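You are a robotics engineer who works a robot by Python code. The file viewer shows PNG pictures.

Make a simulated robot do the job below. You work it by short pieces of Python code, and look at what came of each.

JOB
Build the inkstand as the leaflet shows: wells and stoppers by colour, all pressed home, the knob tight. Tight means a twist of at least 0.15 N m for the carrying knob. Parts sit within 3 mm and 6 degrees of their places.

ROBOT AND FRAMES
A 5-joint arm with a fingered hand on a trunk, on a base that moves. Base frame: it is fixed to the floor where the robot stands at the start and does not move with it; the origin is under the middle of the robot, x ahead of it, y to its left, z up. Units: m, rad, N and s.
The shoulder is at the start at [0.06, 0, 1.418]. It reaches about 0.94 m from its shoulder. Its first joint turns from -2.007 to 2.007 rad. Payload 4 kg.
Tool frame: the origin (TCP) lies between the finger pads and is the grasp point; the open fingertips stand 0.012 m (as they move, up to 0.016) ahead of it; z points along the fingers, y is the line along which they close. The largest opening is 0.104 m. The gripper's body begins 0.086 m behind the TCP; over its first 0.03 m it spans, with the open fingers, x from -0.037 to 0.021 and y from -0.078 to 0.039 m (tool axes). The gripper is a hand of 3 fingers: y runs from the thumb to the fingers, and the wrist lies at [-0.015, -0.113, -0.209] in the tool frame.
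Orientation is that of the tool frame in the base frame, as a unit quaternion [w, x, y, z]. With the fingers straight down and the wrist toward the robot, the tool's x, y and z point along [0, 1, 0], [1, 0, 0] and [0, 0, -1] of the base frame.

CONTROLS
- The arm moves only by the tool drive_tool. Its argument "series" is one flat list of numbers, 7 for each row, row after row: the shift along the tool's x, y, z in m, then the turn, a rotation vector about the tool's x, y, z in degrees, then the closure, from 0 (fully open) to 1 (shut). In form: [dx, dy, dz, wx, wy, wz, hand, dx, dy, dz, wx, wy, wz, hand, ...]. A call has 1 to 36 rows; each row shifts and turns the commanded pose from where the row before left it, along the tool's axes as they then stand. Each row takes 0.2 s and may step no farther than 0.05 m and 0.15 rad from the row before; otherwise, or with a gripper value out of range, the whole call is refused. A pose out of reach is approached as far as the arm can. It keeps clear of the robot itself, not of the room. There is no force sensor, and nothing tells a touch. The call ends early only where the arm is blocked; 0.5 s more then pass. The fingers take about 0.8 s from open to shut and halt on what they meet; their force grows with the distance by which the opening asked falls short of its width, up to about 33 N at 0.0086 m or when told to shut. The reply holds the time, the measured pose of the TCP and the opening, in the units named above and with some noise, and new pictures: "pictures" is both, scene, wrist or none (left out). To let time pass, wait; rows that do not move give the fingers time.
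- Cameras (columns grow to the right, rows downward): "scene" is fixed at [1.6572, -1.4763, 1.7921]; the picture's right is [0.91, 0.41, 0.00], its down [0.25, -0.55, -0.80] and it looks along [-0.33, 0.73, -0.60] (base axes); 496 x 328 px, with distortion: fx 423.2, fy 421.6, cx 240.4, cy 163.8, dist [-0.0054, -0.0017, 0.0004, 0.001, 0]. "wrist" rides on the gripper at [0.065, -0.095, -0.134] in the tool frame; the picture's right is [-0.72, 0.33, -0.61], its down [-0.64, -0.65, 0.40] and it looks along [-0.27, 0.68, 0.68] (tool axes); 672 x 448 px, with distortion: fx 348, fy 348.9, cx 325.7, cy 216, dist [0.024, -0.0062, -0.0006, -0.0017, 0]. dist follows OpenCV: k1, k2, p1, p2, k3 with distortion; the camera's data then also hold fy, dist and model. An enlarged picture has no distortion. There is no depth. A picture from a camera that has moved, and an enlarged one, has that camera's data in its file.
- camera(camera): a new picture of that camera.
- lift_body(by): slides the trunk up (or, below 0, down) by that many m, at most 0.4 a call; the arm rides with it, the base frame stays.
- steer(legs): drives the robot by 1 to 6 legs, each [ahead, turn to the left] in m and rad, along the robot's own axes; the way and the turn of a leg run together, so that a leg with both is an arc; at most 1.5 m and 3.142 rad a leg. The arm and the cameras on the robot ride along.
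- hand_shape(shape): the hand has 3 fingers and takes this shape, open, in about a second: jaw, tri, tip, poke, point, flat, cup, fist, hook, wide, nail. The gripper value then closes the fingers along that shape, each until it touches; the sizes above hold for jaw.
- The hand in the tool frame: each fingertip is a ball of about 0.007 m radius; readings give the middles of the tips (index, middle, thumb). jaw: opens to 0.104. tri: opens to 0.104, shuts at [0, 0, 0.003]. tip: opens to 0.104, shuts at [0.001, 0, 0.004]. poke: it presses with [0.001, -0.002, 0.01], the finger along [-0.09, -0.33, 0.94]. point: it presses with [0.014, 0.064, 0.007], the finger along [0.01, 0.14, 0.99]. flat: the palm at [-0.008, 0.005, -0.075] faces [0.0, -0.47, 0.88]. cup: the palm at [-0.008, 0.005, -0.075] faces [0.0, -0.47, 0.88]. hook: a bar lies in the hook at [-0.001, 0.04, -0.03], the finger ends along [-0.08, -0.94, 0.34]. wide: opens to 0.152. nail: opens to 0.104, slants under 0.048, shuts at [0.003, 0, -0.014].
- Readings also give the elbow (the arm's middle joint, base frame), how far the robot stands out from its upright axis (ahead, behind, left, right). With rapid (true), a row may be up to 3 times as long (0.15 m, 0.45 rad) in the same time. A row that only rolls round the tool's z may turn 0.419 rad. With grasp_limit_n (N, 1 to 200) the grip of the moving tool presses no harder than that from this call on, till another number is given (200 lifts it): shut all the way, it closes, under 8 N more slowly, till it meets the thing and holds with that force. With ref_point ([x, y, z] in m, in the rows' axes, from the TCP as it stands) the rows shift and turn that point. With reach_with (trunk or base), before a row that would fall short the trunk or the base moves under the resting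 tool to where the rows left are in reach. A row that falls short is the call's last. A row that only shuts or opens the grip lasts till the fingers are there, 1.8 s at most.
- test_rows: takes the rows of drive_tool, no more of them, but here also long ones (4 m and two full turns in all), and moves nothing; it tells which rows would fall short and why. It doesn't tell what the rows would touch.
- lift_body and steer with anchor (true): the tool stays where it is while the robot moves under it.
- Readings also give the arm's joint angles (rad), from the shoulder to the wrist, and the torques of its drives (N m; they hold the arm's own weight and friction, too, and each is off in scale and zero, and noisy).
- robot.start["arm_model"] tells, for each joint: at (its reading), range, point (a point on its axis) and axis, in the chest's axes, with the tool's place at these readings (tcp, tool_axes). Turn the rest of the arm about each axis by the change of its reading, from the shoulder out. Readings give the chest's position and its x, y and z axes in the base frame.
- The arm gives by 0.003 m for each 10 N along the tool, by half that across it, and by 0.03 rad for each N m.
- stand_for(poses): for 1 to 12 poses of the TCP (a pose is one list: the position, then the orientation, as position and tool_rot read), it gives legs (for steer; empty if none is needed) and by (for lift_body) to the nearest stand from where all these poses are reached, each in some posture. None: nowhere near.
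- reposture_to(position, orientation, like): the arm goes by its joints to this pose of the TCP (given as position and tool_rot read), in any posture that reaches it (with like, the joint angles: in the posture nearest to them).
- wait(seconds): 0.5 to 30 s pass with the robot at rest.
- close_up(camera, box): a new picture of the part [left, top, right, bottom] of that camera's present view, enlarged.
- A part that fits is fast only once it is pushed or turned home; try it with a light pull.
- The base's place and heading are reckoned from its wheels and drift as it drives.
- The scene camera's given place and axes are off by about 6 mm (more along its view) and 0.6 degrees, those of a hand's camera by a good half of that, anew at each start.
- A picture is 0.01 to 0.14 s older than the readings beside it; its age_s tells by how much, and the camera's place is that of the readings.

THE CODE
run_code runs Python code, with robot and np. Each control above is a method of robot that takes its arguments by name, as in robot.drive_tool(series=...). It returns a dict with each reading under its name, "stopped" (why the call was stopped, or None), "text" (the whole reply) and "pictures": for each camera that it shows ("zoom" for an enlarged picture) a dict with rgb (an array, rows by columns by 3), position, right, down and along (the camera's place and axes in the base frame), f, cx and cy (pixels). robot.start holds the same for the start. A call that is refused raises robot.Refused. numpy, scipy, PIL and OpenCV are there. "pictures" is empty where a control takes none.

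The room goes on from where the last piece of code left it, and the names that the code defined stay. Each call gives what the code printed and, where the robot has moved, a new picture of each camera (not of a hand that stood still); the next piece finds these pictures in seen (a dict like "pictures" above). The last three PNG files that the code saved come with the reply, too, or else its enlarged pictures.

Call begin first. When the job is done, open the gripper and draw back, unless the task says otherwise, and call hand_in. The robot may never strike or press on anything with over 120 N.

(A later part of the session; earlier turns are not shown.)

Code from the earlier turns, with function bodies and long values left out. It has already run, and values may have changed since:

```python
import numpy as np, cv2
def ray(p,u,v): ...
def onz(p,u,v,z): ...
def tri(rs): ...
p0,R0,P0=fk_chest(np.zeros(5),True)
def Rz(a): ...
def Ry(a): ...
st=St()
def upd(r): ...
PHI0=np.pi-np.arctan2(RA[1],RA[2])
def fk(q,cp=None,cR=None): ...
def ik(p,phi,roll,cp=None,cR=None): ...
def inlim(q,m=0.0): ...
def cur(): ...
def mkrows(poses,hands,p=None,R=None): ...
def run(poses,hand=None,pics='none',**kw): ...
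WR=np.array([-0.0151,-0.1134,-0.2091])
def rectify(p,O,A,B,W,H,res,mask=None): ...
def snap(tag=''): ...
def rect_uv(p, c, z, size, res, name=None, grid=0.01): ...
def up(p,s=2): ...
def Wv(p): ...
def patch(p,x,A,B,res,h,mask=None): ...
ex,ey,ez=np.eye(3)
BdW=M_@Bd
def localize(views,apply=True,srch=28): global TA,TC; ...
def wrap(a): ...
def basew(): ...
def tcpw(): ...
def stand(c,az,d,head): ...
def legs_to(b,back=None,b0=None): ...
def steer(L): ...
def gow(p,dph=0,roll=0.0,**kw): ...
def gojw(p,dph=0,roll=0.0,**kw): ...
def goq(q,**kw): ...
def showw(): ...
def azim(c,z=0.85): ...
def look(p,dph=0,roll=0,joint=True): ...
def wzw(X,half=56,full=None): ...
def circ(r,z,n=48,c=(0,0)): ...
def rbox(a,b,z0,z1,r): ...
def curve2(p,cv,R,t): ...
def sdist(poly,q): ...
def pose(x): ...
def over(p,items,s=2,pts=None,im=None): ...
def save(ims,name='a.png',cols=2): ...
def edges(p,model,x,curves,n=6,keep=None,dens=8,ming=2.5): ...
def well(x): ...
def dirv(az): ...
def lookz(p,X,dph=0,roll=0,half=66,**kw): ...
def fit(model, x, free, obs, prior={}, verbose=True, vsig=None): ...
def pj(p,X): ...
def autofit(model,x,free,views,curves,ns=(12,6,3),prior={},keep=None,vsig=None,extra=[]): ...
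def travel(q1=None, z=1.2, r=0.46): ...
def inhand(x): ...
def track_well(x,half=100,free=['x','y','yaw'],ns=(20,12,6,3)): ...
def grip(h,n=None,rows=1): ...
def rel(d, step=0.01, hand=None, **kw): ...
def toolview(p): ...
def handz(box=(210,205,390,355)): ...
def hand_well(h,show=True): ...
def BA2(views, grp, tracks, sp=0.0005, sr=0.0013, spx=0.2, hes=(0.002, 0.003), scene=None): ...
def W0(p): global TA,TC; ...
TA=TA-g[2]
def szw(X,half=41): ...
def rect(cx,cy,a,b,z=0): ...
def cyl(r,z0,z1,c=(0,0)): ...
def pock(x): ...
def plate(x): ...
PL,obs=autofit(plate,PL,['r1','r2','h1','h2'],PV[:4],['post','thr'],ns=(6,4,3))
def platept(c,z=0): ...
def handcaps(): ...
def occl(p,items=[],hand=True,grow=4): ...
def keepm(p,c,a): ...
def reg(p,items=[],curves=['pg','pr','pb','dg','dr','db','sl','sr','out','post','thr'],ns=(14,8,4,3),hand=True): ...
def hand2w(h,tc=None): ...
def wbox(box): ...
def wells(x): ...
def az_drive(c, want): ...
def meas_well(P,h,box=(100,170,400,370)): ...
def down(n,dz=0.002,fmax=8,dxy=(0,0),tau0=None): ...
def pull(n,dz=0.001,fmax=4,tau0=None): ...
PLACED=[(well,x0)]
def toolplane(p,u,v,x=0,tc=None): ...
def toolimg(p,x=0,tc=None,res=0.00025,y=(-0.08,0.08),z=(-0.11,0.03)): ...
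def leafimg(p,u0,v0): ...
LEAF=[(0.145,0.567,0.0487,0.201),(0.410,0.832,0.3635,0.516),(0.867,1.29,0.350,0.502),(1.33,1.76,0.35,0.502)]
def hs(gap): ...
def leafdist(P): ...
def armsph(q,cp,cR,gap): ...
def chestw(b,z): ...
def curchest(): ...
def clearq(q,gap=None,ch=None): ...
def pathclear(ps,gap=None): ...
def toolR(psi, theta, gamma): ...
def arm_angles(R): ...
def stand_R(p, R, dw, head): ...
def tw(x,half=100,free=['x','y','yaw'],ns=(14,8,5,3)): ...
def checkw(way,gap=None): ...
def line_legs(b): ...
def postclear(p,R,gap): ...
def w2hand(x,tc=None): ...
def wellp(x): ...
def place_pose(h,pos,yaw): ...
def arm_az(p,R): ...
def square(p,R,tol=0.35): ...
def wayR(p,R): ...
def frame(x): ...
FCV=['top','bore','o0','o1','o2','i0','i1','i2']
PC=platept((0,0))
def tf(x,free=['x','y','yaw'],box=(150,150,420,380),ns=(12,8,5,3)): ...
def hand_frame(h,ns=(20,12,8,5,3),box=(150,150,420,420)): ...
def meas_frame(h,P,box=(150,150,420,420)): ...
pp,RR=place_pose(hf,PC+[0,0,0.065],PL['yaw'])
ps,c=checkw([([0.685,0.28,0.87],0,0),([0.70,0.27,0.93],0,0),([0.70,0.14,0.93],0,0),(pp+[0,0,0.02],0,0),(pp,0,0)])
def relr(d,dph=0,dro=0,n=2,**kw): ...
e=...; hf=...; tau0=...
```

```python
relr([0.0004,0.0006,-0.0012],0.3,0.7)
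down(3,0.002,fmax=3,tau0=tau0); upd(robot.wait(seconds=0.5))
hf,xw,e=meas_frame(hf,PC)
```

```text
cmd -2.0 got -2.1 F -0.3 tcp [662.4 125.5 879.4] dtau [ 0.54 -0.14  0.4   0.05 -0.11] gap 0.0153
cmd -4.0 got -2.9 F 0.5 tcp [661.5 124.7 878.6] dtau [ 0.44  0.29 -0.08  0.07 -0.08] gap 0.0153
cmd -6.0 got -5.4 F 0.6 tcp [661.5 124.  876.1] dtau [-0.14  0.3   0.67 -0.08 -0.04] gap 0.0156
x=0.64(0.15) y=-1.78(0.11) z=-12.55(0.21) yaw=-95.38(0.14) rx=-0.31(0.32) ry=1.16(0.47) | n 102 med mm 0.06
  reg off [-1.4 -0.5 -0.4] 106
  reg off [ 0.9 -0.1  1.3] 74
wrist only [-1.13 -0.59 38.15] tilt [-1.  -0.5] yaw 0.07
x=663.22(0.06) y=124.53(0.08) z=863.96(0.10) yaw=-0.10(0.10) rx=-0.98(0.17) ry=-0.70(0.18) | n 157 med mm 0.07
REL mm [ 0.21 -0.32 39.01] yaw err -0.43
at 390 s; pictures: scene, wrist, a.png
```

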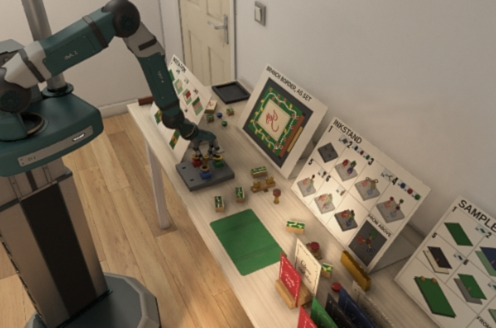

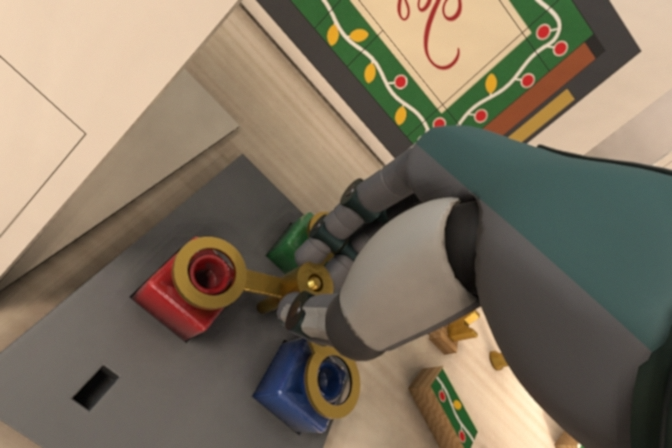

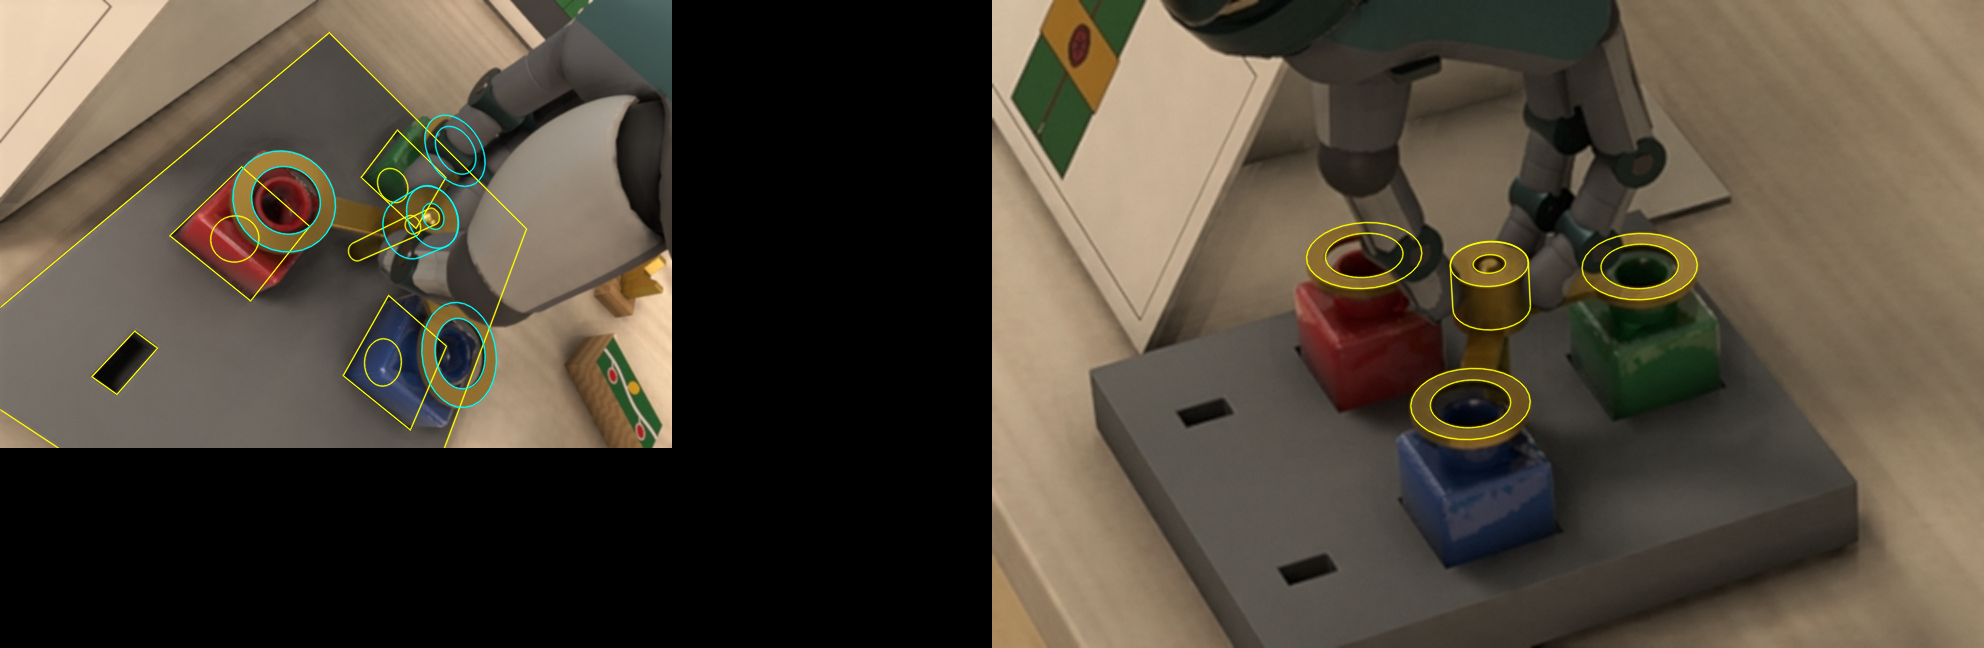

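```python
down(9,0.002,fmax=5,tau0=tau0); upd(robot.wait(seconds=0.5))
hf,xw,e=meas_frame(hf,PC)
```

```text
cmd -2.0 got -1.2 F -0.1 tcp [662.1 124.8 874.8] dtau [-0.07 -0.08 -0.18 -0.05 -0.02] gap 0.0159
cmd -4.0 got -3.2 F 0.9 tcp [662.2 124.3 872.8] dtau [-0.1   0.47  0.33  0.01 -0.09] gap 0.0159
cmd -6.0 got -4.6 F 0.4 tcp [662.7 125.6 871.4] dtau [ 0.11  0.22  0.5  -0.07 -0.06] gap 0.0159
cmd -8.0 got -7.4 F 0.4 tcp [662.3 124.8 868.6] dtau [ 0.47  0.21  0.27  0.17 -0.07] gap 0.0159
cmd -10.0 got -9.3 F 0.2 tcp [660.3 125.4 866.7] dtau [-0.02  0.1   0.47  0.03 -0.07] gap 0.0159
cmd -12.0 got -11.2 F 0.6 tcp [662.9 124.2 864.8] dtau [ 0.07  0.34  0.29  0.02 -0.05] gap 0.016
cmd -14.0 got -11.4 F 4.0 tcp [661.  125.  864.6] dtau [ 0.39  2.15  0.93  0.32 -0.04] gap 0.0163
cmd -16.0 got -12.5 F 8.2 tcp [661.8 126.1 863.5] dtau [ 0.35  4.43  1.21  0.8  -0.04] gap 0.0163
x=-0.05(0.15) y=-2.14(0.10) z=-11.21(0.23) yaw=-94.44(0.12) rx=0.31(0.26) ry=0.34(0.42) | n 101 med mm 0.06
  reg off [-1.3  0.8  0.8] 104
  reg off [ 0.9 -0.2  1.3] 78
wrist only [-0.3   2.32 28.03] tilt [-0.1  0.3] yaw 0.9
x=663.51(0.06) y=124.73(0.08) z=852.23(0.11) yaw=0.79(0.09) rx=0.06(0.19) ry=-0.08(0.17) | n 147 med mm 0.08
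REL mm [ 0.51 -0.13 27.29] yaw err 0.45
at 395 s; pictures: scene, wrist, a.png
```

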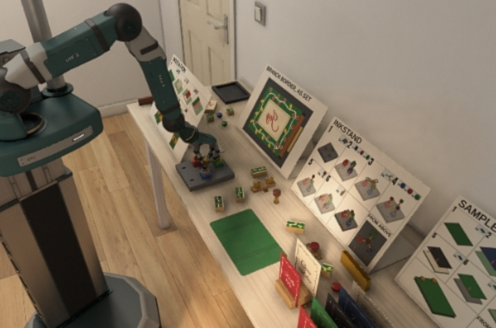

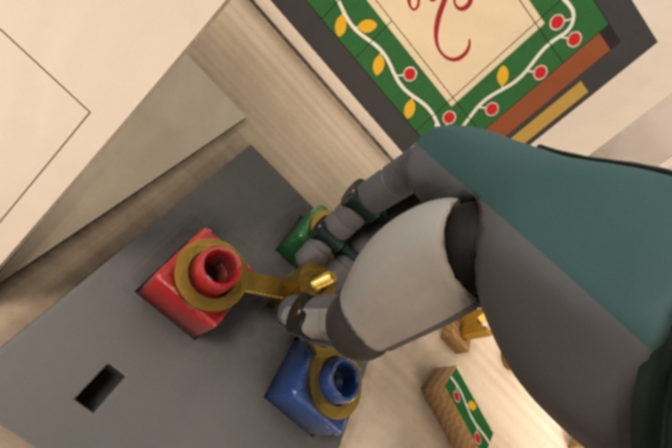

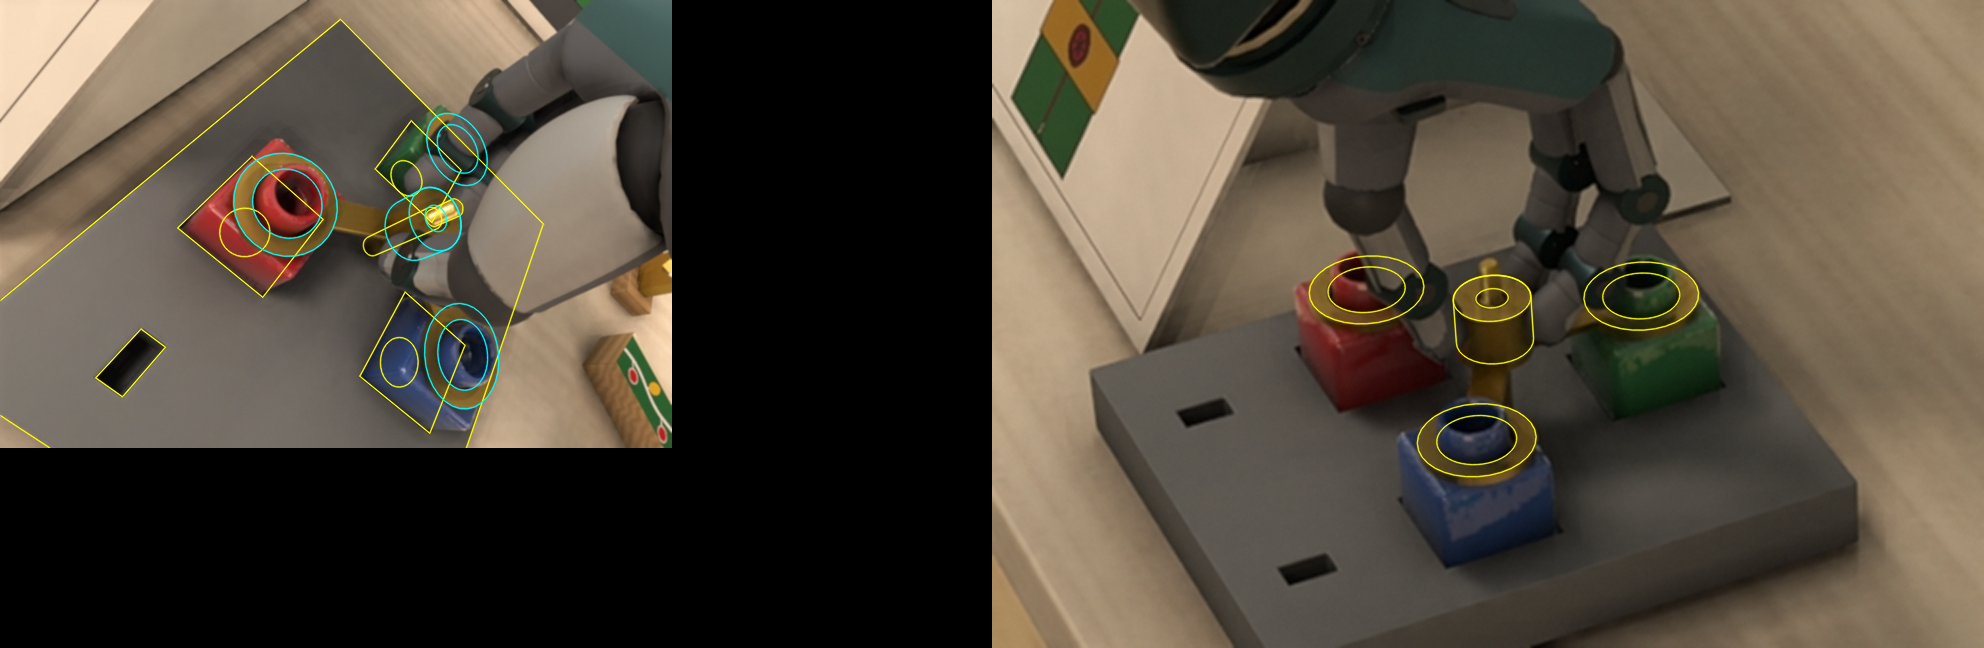

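```python
rel([0,0,0.004]); grip(0.75); print(st.gap); rel([0,0,0.02],0.005); rel([0.005,-0.005,0.05],0.015)
x0f=dict(xw); PLACED.append((frame,x0f)); grip(0.3)
za=szw(PC+[0,0,0.03],32)
KN=np.array([0.915,0.287,0.83]); PEN=np.array([0.81,0.285,0.83])
gow([0.75,0.1,1.0])
k1=lookz([0.90,0.16,0.98],(KN+PEN)/2,half=140); f_=snap()
k2=lookz([0.93,0.25,1.0],(KN+PEN)/2,dph=12,half=150)
save([k1['rgb'],k2['rgb']]); save([up(za,2),up(szw((KN+PEN)/2,30),2)],'b.png')
```

```text
0.0269
at 406 s; pictures: scene, wrist, a.png, b.png
```

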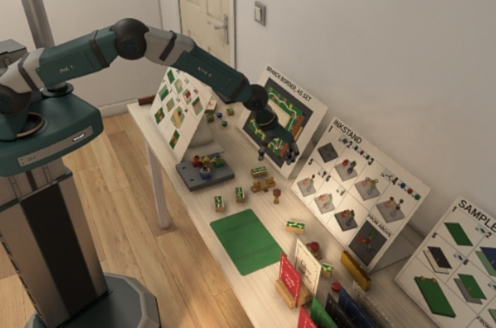

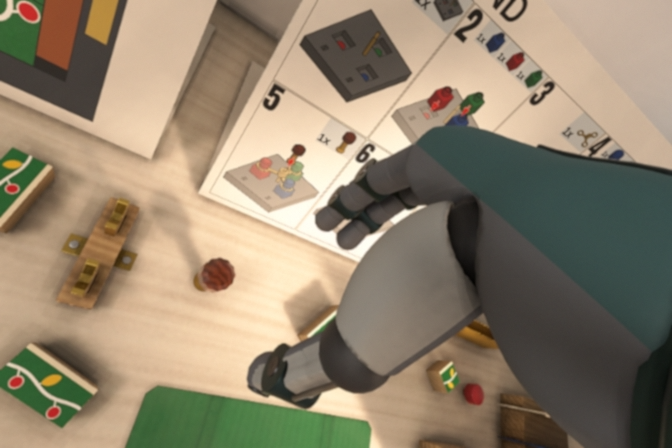

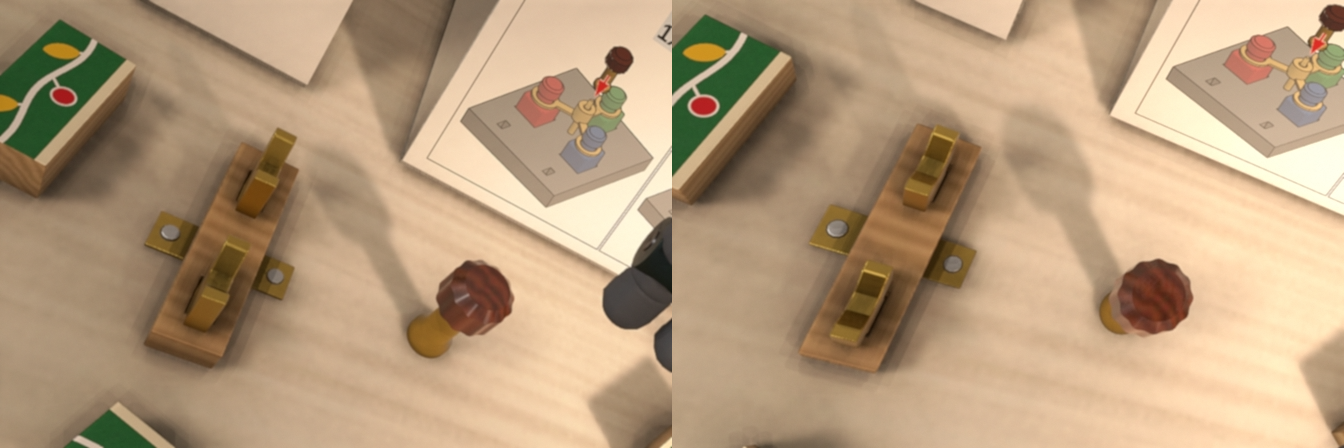

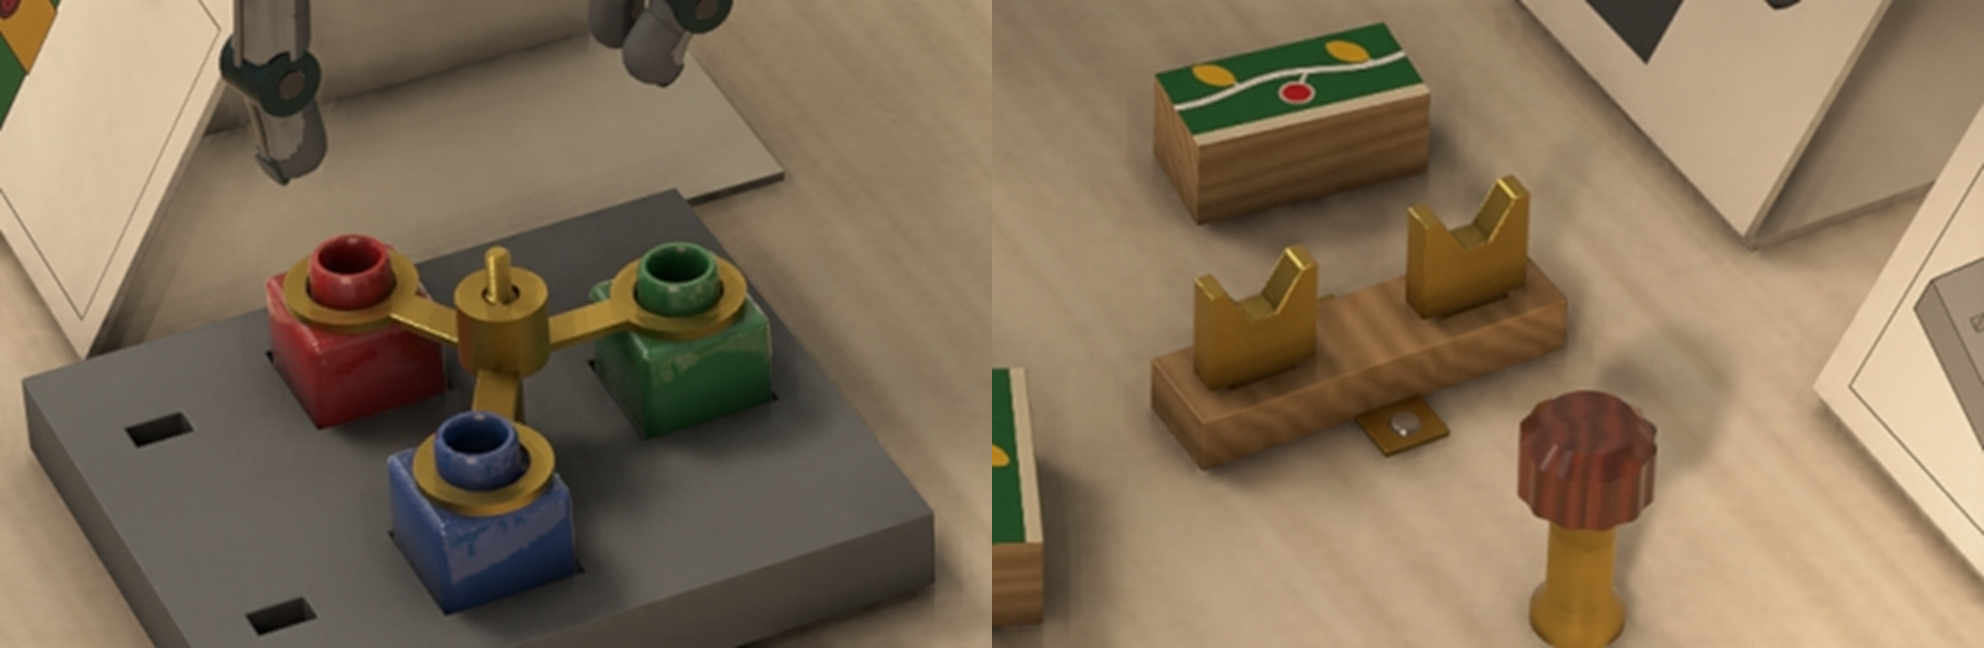

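```python
def ink(u,s): return np.array([u,0.35+s*0.5,0.803+s*0.866])
gow([0.95,0.18,1.0]); ps,c=checkw([([1.08,0.2,1.0],0,0)]); run(ps); upd(robot.wait(seconds=0.5)); f_=Wv(snap())
ims=[]
for X in (ink(1.03,0.065),ink(1.13,0.055),ink(1.23,0.065),ink(1.23,0.19)):
    p=Wv(wzw(X,56)); im,_=rectify(p,X-0.056*ex-0.056*BdW,ex,BdW,660,660,0.00017); ims.append(im)
save(ims)
```

```text
clear [0.1767 0.185 ]
at 409 s; pictures: scene, wrist, a.png
```

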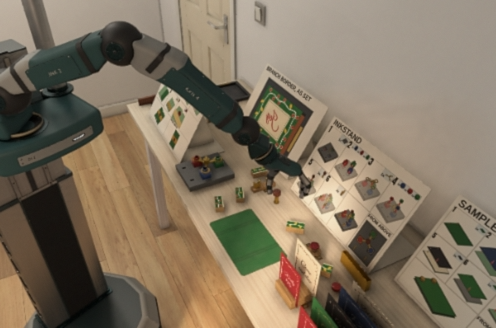

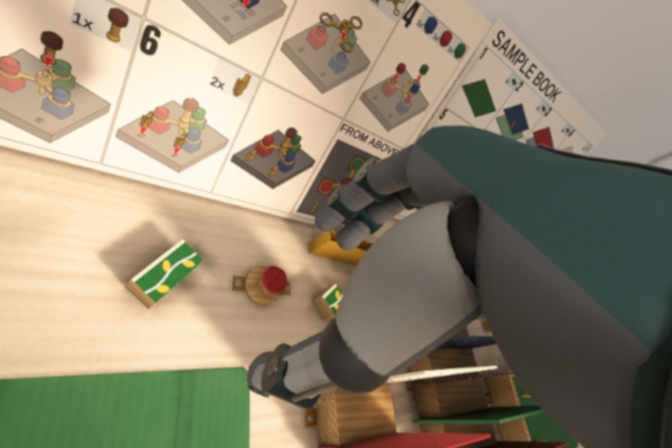

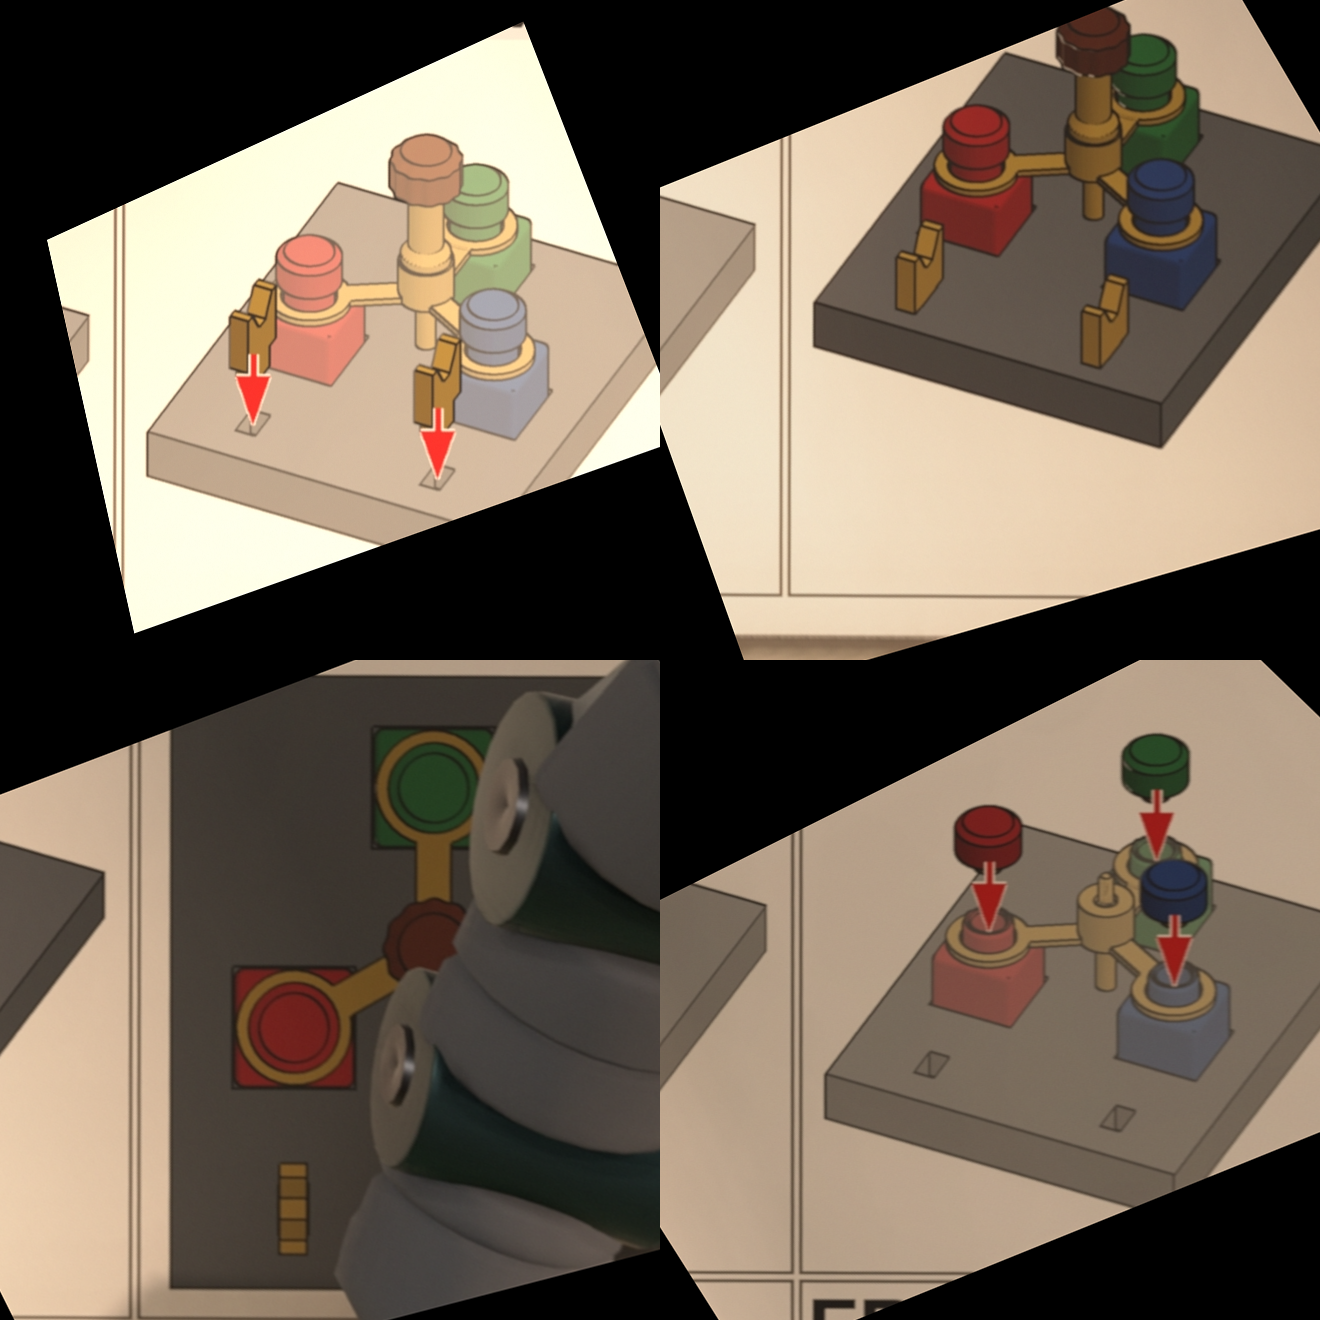

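```python
gow([0.95,0.08,1.08]); upd(robot.lift_body(by=0.12)); travel(q1=-1.2)
b0=basew(); steer([[0,float(-b0[2]-0.05)],[0.52,0],[0,0.4]])
v1=snap(); v2=look([1.33,0.08,1.2],5); v3=look([1.38,0.22,1.15],15); v4=look([1.22,0.2,1.15],10)
localize([v1,v2,v3,v4])
save([v['rgb'] for v in (v1,v2,v3,v4)]); rect_uv(v3,(1.3,0.2),0.815,0.44,0.0005,'b.png',grid=0.02);
```

```text
base now [ 1.1818 -0.4596] 20.6
loc n 379 d [-7.  -2.8  0.1] med 0.23 inl 0.9
loc n 368 d [-0.   0.   0.1] med 0.23 inl 0.92
at 427 s; pictures: scene, wrist, a.png, b.png
```

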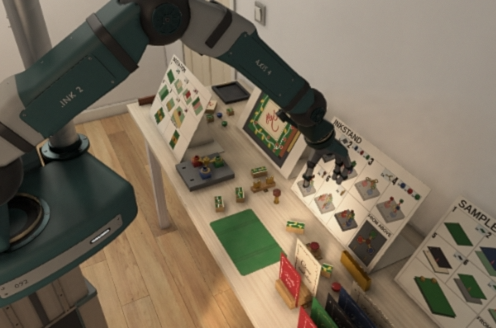

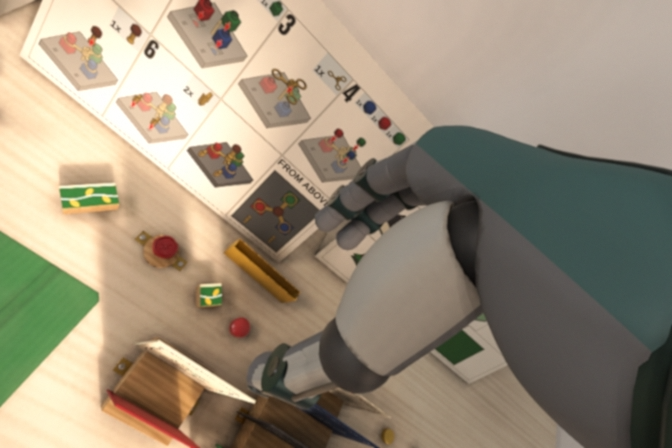

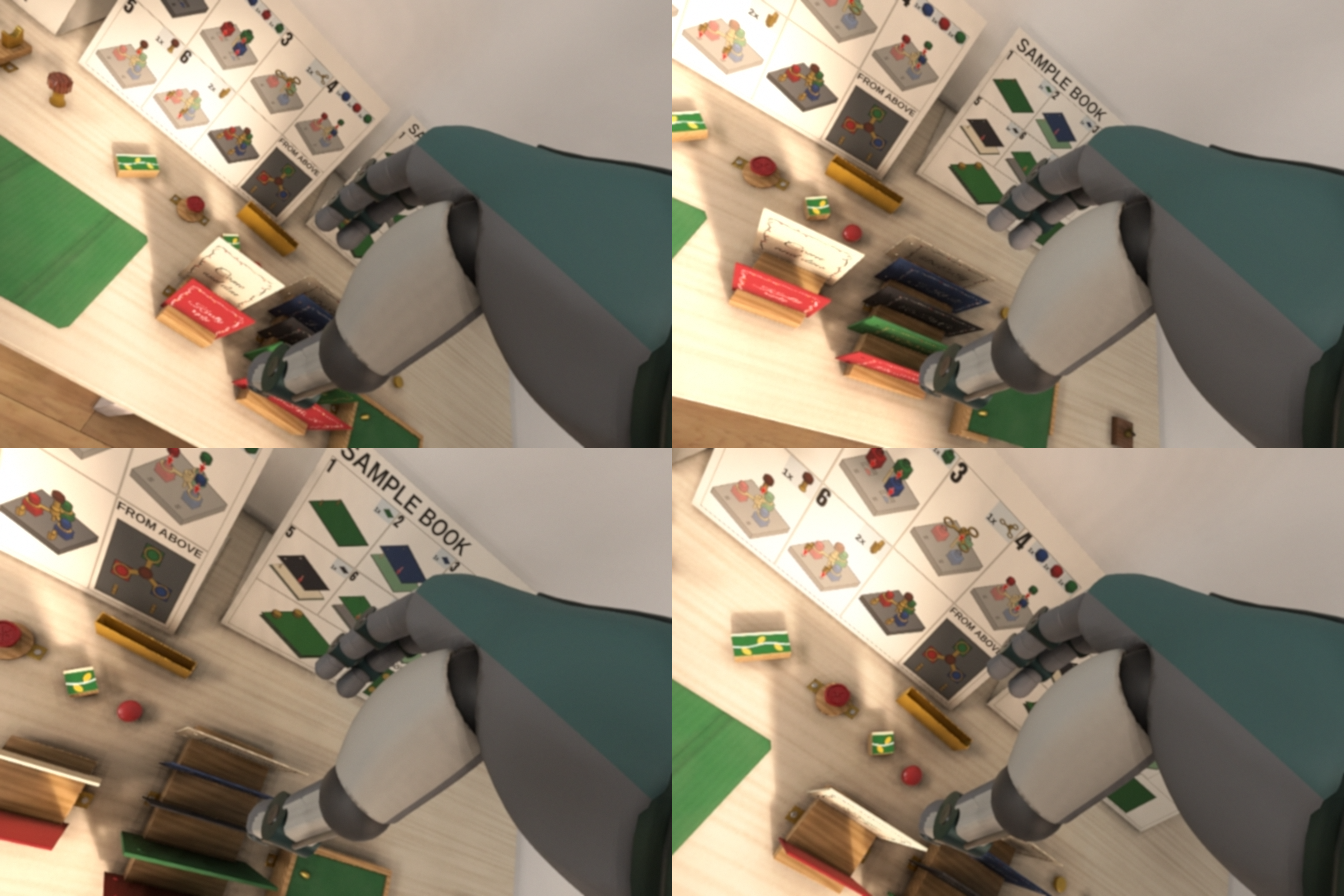

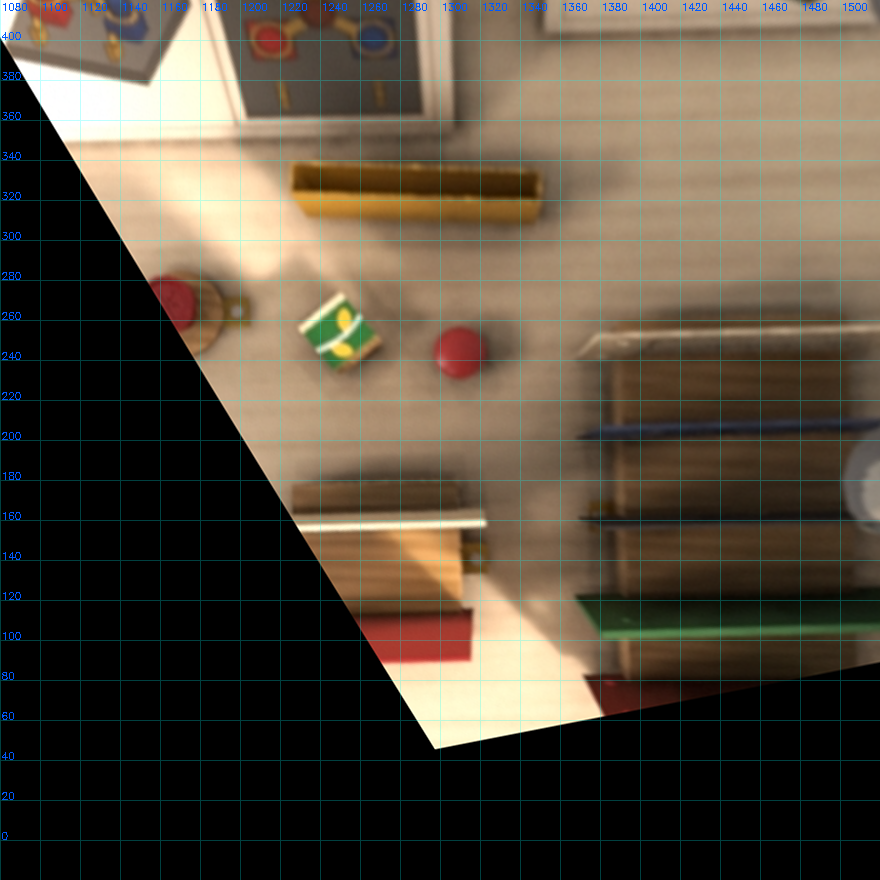

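```python
w1,w2,w3,w4=[Wv(v) for v in (v1,v2,v3,v4)]
def T4(*obs):
    x,e=tri([ray(p,u%672,v%448) for p,u,v in obs]); return x,np.round(np.array(e)*1000,1)
s1=szw([1.3,0.2,0.88],60)
print('cream TL',T4((w1,221,237),(w2,764,208),(w4,831,790)))
print('cream TR',T4((w1,283,286),(w2,864,255),(w3,101,783),(w4,926,849)))
print('red TL',T4((w1,190,278),(w2,734,263)))
print('band TL',T4((w1,245,203),(w2,836,155),(w3,100,614),(w4,907,688)))
print('band TR',T4((w2,903,198),(w3,195,662),(w4,970,741)))
print('tan TL',T4((w2,911,238),(w3,186,728)))
print('blue TL',T4((w2,892,259),(w3,161,763)))
print('stop',T4((w2,852,232),(w3,130,710),(w4,911,774)))
RS=np.array([1.31,0.244,0.812])
za=Wv(wzw(RS,40)); zb=lookz([1.30,0.25,1.08],RS,dph=15,half=45); zs=szw(RS,14)
save([za['rgb'],zb['rgb'],zs['rgb'],s1['rgb']])
```

```text
cream TL (array([1.2122, 0.1603, 0.9603]), array([0.9, 0.3, 0.7]))
cream TR (array([1.3165, 0.1633, 0.9522]), array([1. , 1.2, 0.4, 1.1]))
red TL (array([1.2163, 0.1108, 0.9286]), array([0.3, 0.3]))
band TL (array([1.2265, 0.3279, 0.8308]), array([3.4, 5.9, 1. , 1.8]))
band TR (array([1.3446, 0.319 , 0.8433]), array([1.2, 1.1, 2.2]))
tan TL (array([1.3648, 0.2314, 0.9106]), array([2.6, 2.6]))
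blue TL (array([1.3563, 0.1929, 0.9077]), array([0.2, 0.2]))
stop (array([1.3052, 0.2403, 0.8129]), array([1.2, 0.9, 1.2]))
at 429 s; pictures: scene, wrist, a.png
```

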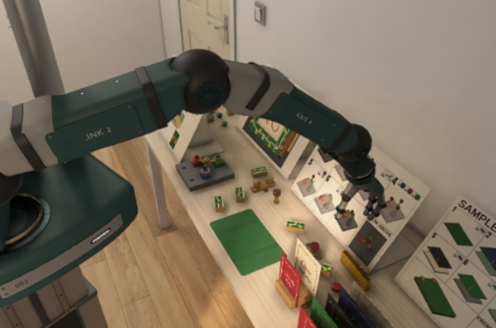

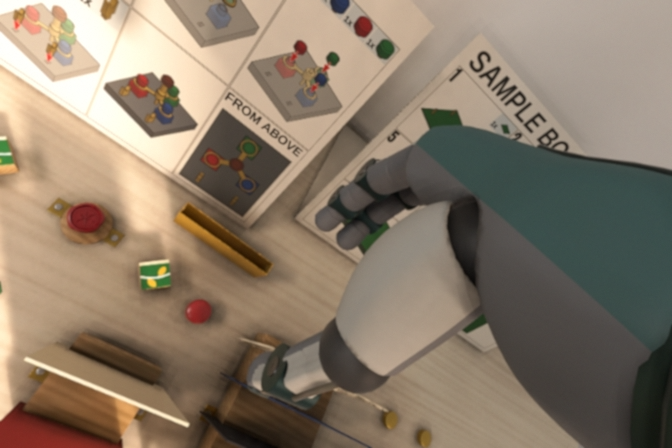

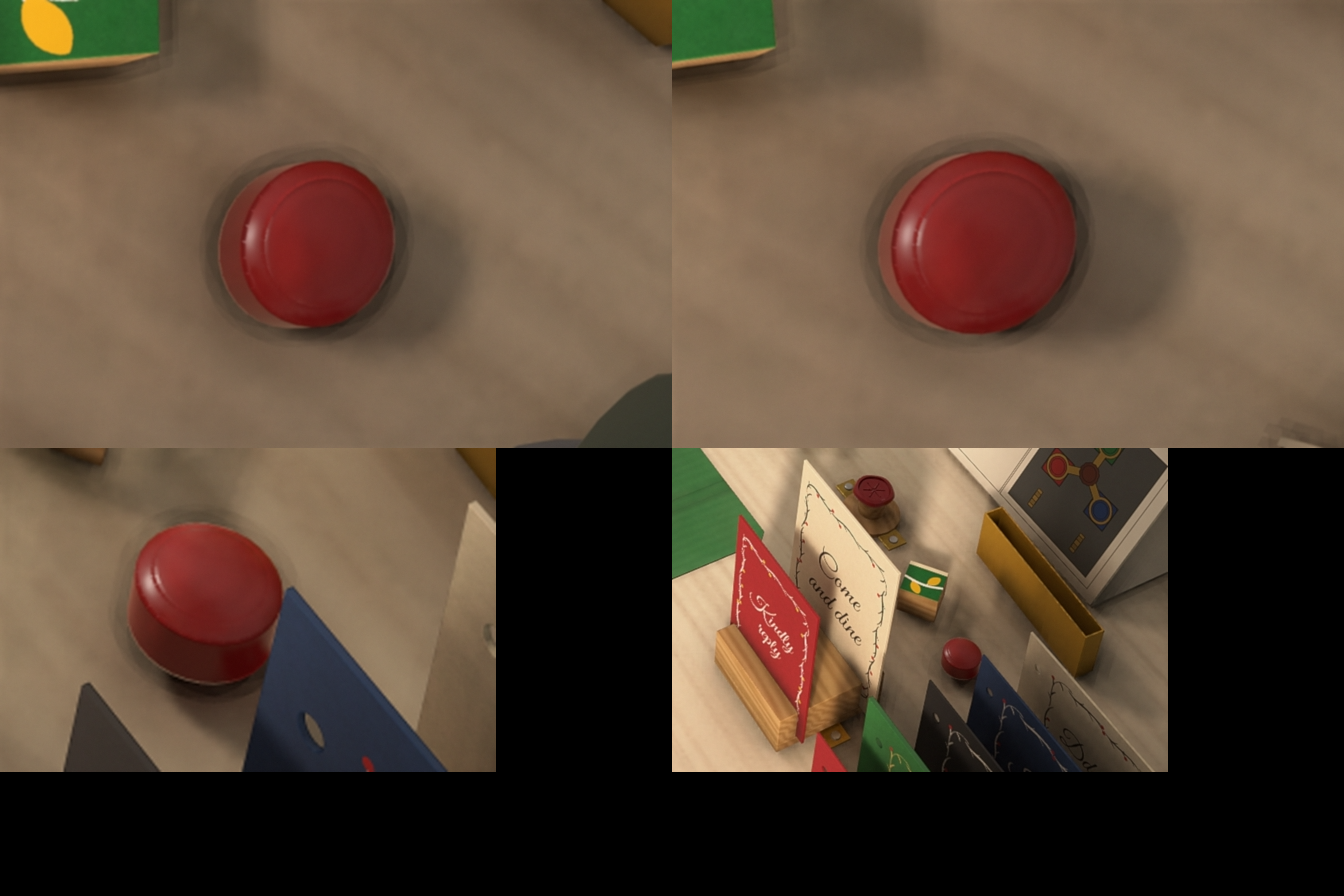

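```python
w5=Wv(snap())
print('cream TL',T4((w1,221,237),(w5,27,359),(s1,804,460)))
print('cream TR',T4((w2,864,255),(w5,188,423),(s1,900,567)))
print('red TR',T4((w2,830,301),(s1,820,615)))
print('tan TL',T4((w5,241,339),(s1,1032,632)))
print('blue TL',T4((w5,221,375),(s1,983,655)))
print('black TL',T4((w5,203,409),(s1,930,680)))
print('band FL',T4((w5,179,213),(s1,981,514)),'BR',T4((w5,271,266),(s1,1103,629)))
def stopper(x):
    return dict(head=('h',np.vstack([circ(x['hr'],x['pl']),circ(x['hr'],x['h1']),circ(x['tr'],x['h2'])])),plug=('h',cyl(x['pr'],0,x['pl'])),rim=('c',circ(x['hr'],x['h1'])))
ST=dict(x=1.306,y=0.241,z=0.802,yaw=0,rx=0,ry=0,hr=0.012,pl=0.008,h1=0.018,h2=0.021,tr=0.009,pr=0.007)
c_=T4((za,318,243),(zb,984,240),(zs,208,578)); print(c_); ST.update(x=c_[0][0],y=c_[0][1])
zs['ns']=1
xs,obs=autofit(stopper,ST,['x','y','hr','pl','h1','h2'],[za,zb,zs],['head'],ns=(20,12,6,3),vsig=0.0007)
sg=szw([0.39,0.322,0.812],14); sg['ns']=1; sb=szw([0.314,0.333,0.812],14)
save([over(p,[(stopper,xs)],1) for p in (za,zb,zs)]+[sg['rgb']])
```

```text
cream TL (array([1.2121, 0.1611, 0.9574]), array([1.4, 1.6, 2.5]))
cream TR (array([1.3145, 0.1629, 0.9594]), array([1.6, 1.7, 1.5]))
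red TR (array([1.3094, 0.1088, 0.9403]), array([0., 0.]))
tan TL (array([1.3468, 0.2381, 0.8903]), array([9.1, 9.1]))
blue TL (array([1.346 , 0.2026, 0.8886]), array([7.5, 7.5]))
black TL (array([1.3453, 0.1692, 0.8828]), array([2.8, 2.8]))
band FL (array([1.2275, 0.3116, 0.8429]), array([2.5, 2.5])) BR (array([1.3456, 0.3187, 0.8452]), array([0.2, 0.2]))
(array([1.3053, 0.2387, 0.8202]), array([0.8, 1.8, 1.1]))
x=1305.73(0.43) y=238.78(0.49) hr=12.99(0.06) pl=16.58(1.22) h1=17.25(1.14) h2=0.28(1.15) | n 182 med mm 0.04
  offs [[-0.1, 0.6, 0.2], [-0.6, -1.5, -0.4], [0.7, 1.0, 0.2]]
at 429 s; pictures: a.png
```

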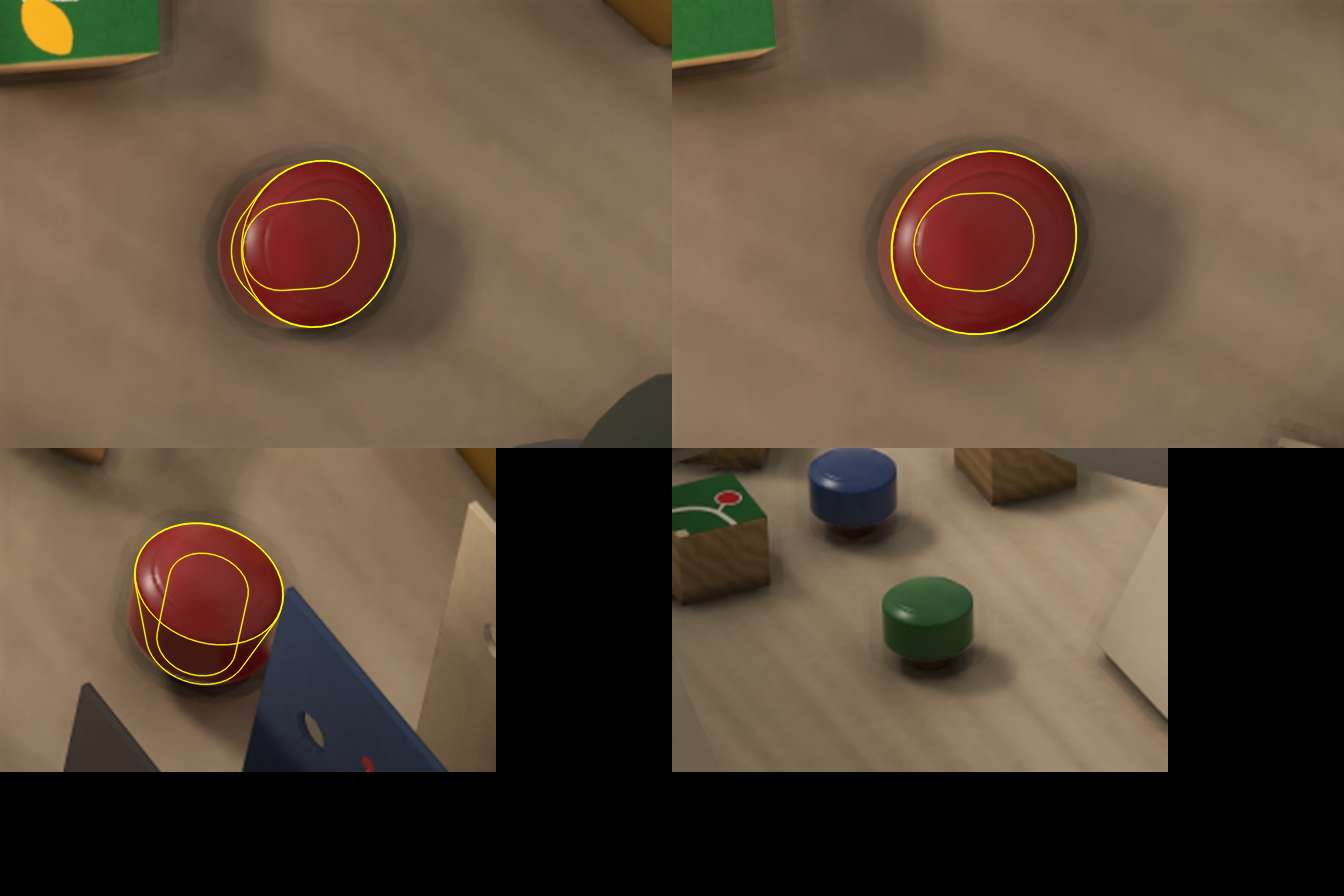

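```python
for nm,uv in dict(tan=(1032,632),blue=(983,655),black=(930,680),green=(873,697)).items():
    o,d=ray(s1,uv[0]%672,uv[1]%448); print(nm,o+d*(1.365-o[0])/d[0])
ST.update(hr=0.013,pl=0.007,h1=0.0185,h2=0.0212,tr=0.0095,pr=0.0073)
LEAF[2]=(0.867,1.305,0.350,0.502); LEAF[3]=(1.345,1.78,0.40,0.552)
BOX=[((1.208,0.157,0.8),(1.322,0.168,0.961)),((1.21,0.104,0.8),(1.315,0.116,0.942)),((1.22,0.09,0.8),(1.312,0.18,0.835)),((1.363,0.05,0.8),(1.54,0.258,0.935)),((1.224,0.306,0.8),(1.349,0.33,0.847)),((1.228,0.232,0.8),(1.27,0.272,0.824)),((1.14,0.245,0.8),(1.19,0.287,0.845))]
_ld=leafdist
def leafdist(P):
    D=[_ld(P)]
    for lo,hi in BOX: D.append(np.linalg.norm(np.maximum(0,np.maximum(np.array(lo)-P,P-np.array(hi))),axis=1))
    return np.min(D,0)
RS=np.array([1.3057,0.2388,0.8185]); C,r=hs(0.036); res=[]
for psi in range(30,150,5):
  for th in (-5,0,5,10,15):
    for ga in range(-25,26,5):
        R=toolR(psi,th,ga); az,phi,ro=arm_angles(R); P=C@R.T+RS; d=np.min([(leafdist(P+[0,0,dz])-r).min() for dz in (0,)]); 
        if 40<np.degrees(az)<135: res.append((round(d,4),psi,th,ga,round(np.degrees(az)),int((leafdist(P)-r).argmin())))
res.sort(reverse=True)
for th in (0,5,10,15): print(th,[r_ for r_ in res if r_[2]==th and r_[3]==0][:4],[r_ for r_ in res if r_[2]==th][:3])
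```

```text
tan [1.365  0.2299 0.9174]
blue [1.365  0.1927 0.9172]
black [1.365  0.1534 0.9168]
green [1.365  0.111  0.9269]
0 [(np.float64(-0.0115), 125, 0, 0, 125, 47), (np.float64(-0.0129), 130, 0, 0, 130, 37), (np.float64(-0.0136), 110, 0, 0, 110, 47), (np.float64(-0.0139), 115, 0, 0, 115, 47)] [(np.float64(-0.0085), 145, 0, -10, 132, 38), (np.float64(-0.0085), 145, 0, -15, 126, 13), (np.float64(-0.0091), 135, 0, -5, 128, 49)]
5 [(np.float64(-0.0083), 130, 5, 0, 130, 47), (np.float64(-0.0084), 135, 5, 0, 135, 48), (np.float64(-0.0094), 125, 5, 0, 125, 47), (np.float64(-0.0094), 120, 5, 0, 120, 47)] [(np.float64(-0.0023), 55, 5, -10, 40, 41), (np.float64(-0.0048), 65, 5, -15, 44, 41), (np.float64(-0.0053), 60, 5, -10, 45, 40)]
10 [(np.float64(-0.0013), 45, 10, 0, 45, 40), (np.float64(-0.0026), 50, 10, 0, 50, 40), (np.float64(-0.0036), 55, 10, 0, 55, 40), (np.float64(-0.0044), 60, 10, 0, 60, 40)] [(np.float64(0.0055), 60, 10, -10, 43, 16), (np.float64(0.0052), 50, 10, -5, 41, 40), (np.float64(0.0043), 65, 10, -10, 48, 16)]
15 [(np.float64(0.0083), 50, 15, 0, 50, 40), (np.float64(0.0079), 55, 15, 0, 55, 40), (np.float64(0.0064), 60, 15, 0, 60, 16), (np.float64(0.0051), 45, 15, 0, 45, 29)] [(np.float64(0.0083), 50, 15, 0, 50, 40), (np.float64(0.0079), 55, 15, 0, 55, 40), (np.float64(0.0071), 55, 15, -5, 44, 16)]
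at 429 s; pictures: none, as the robot has not moved
```

```python
def Rarm(az,phi,ro): return Rz(az)@Ry(phi)@Rz(ro)@R0
def stand_A(p,az,phi,ro,dw,head):
    R=Rarm(az,phi,ro); w=np.array(p)+R@WR; sh=w[:2]-dw*np.array([np.cos(az),np.sin(az)]); h=np.radians(head)
    return np.r_[sh-0.06*np.array([np.cos(h),np.sin(h)]),h]
res=[]
for azd in range(50,125,5):
  for ro in (2.97,-2.97):
    for dp in (-4,0,4):
        phi=2*np.pi-PHI0+np.radians(dp); R=Rarm(np.radians(azd),phi,ro); bb=None
        for dw in (0.5,0.54,0.58,0.62,0.65):
            b=stand_A(RS,np.radians(azd),phi,ro,dw,azd)
            if np.hypot(b[0]-1.32,b[1]-0.045)<0.39 or b[1]>-0.25: continue
            for z in (1.42,1.35,1.28,1.2):
                ch=chestw(b,z); q=ik(RS,phi,ro,*ch)
                if inlim(q,0.02) and q[2]>0.45:
                    c=clearq(q,0.036,ch)
                    if bb is None or c[0]>bb[0][0]+1e-4: bb=(c,b,z,q,dw)
        if bb: res.append((round(bb[0][0],4),azd,ro,dp,bb[0][1],bb[1][:2].round(3),bb[2],bb[4],bb[3].round(2),R[:,2].round(3)))
res.sort(key=lambda a:-a[0])
for a in res[:14]: print(*a)
print(basew())
```

```text
0.0114 115 2.97 0 2 [ 1.538 -0.28 ] 1.28 0.62 [0.   1.55 0.79 1.44 2.97] [-0.09  -0.05  -0.995]
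0.0106 115 2.97 -4 25 [ 1.544 -0.293] 1.28 0.62 [0.   1.53 0.82 1.37 2.97] [-0.119  0.013 -0.993]
0.0105 75 -2.97 4 14 [ 1.135 -0.316] 1.2 0.65 [ 0.    1.47  0.73  1.66 -2.97] [ 0.079 -0.1   -0.992]
0.0104 110 2.97 4 24 [ 1.497 -0.313] 1.2 0.65 [0.   1.46 0.74 1.66 2.97] [-0.07  -0.107 -0.992]
0.0104 115 2.97 4 2 [ 1.544 -0.294] 1.2 0.65 [0.   1.46 0.74 1.66 2.97] [-0.061 -0.113 -0.992]
0.0102 70 -2.97 4 20 [ 1.088 -0.299] 1.2 0.65 [ 0.    1.47  0.73  1.66 -2.97] [ 0.07  -0.107 -0.992]
0.0097 80 -2.97 4 14 [ 1.184 -0.329] 1.2 0.65 [ 0.    1.47  0.73  1.66 -2.97] [ 0.088 -0.093 -0.992]
0.0093 70 -2.97 0 15 [ 1.093 -0.284] 1.28 0.62 [ 0.    1.56  0.78  1.44 -2.97] [ 0.094 -0.042 -0.995]
0.0093 110 2.97 0 24 [ 1.502 -0.326] 1.2 0.65 [0.   1.44 0.76 1.59 2.97] [-0.094 -0.042 -0.995]
0.0092 85 -2.97 4 14 [ 1.234 -0.337] 1.2 0.65 [ 0.    1.47  0.73  1.66 -2.97] [ 0.096 -0.085 -0.992]
0.0092 120 2.97 0 2 [ 1.582 -0.258] 1.28 0.62 [0.   1.55 0.79 1.44 2.97] [-0.085 -0.058 -0.995]
0.0091 105 2.97 4 24 [ 1.448 -0.327] 1.2 0.65 [0.   1.46 0.74 1.66 2.97] [-0.079 -0.1   -0.992]
0.009 85 2.97 4 24 [ 1.246 -0.342] 1.2 0.65 [0.   1.46 0.74 1.66 2.97] [-0.109 -0.067 -0.992]
0.009 120 2.97 -4 16 [ 1.59  -0.271] 1.28 0.62 [0.   1.53 0.82 1.37 2.97] [-0.12   0.003 -0.993]
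[ 1.1886 -0.4568  0.3578]
at 429 s; pictures: none, as the robot has not moved
```

```python
print('leg',onz(w1,108,408,0))
gow([1.28,0.12,1.2],5); travel(q1=0)
AZ=np.radians(73); PHF=2*np.pi-PHI0+np.radians(2); ROF=-2.97
b=stand_A(RS,AZ,PHF,ROF,0.62,73); L=line_legs(b); print(b,L)
steer(L[:2]); f_=Wv(snap()); steer(L[2:])
v1=snap(); v2=look([1.25,0.2,1.17],8); localize([v1,v2]); print(basew(),b)
```

```text
leg [1.3489 0.0615 0.    ]
[ 1.1229 -0.2877  1.2741] [[-0.14154571988095105, 0], [0, 0.9163014234372167], [0.22859681317188268, 0]]
base now [ 1.0559 -0.506 ] 73.1
base now [ 1.1198 -0.2867] 73.5
loc n 175 d [-9.5  1.7  7.2] med 0.39 inl 0.7
loc n 171 d [-0.  -0.   0.1] med 0.35 inl 0.71
[ 1.1243 -0.2885  1.2735] [ 1.1229 -0.2877  1.2741]
at 443 s; pictures: scene, wrist
```

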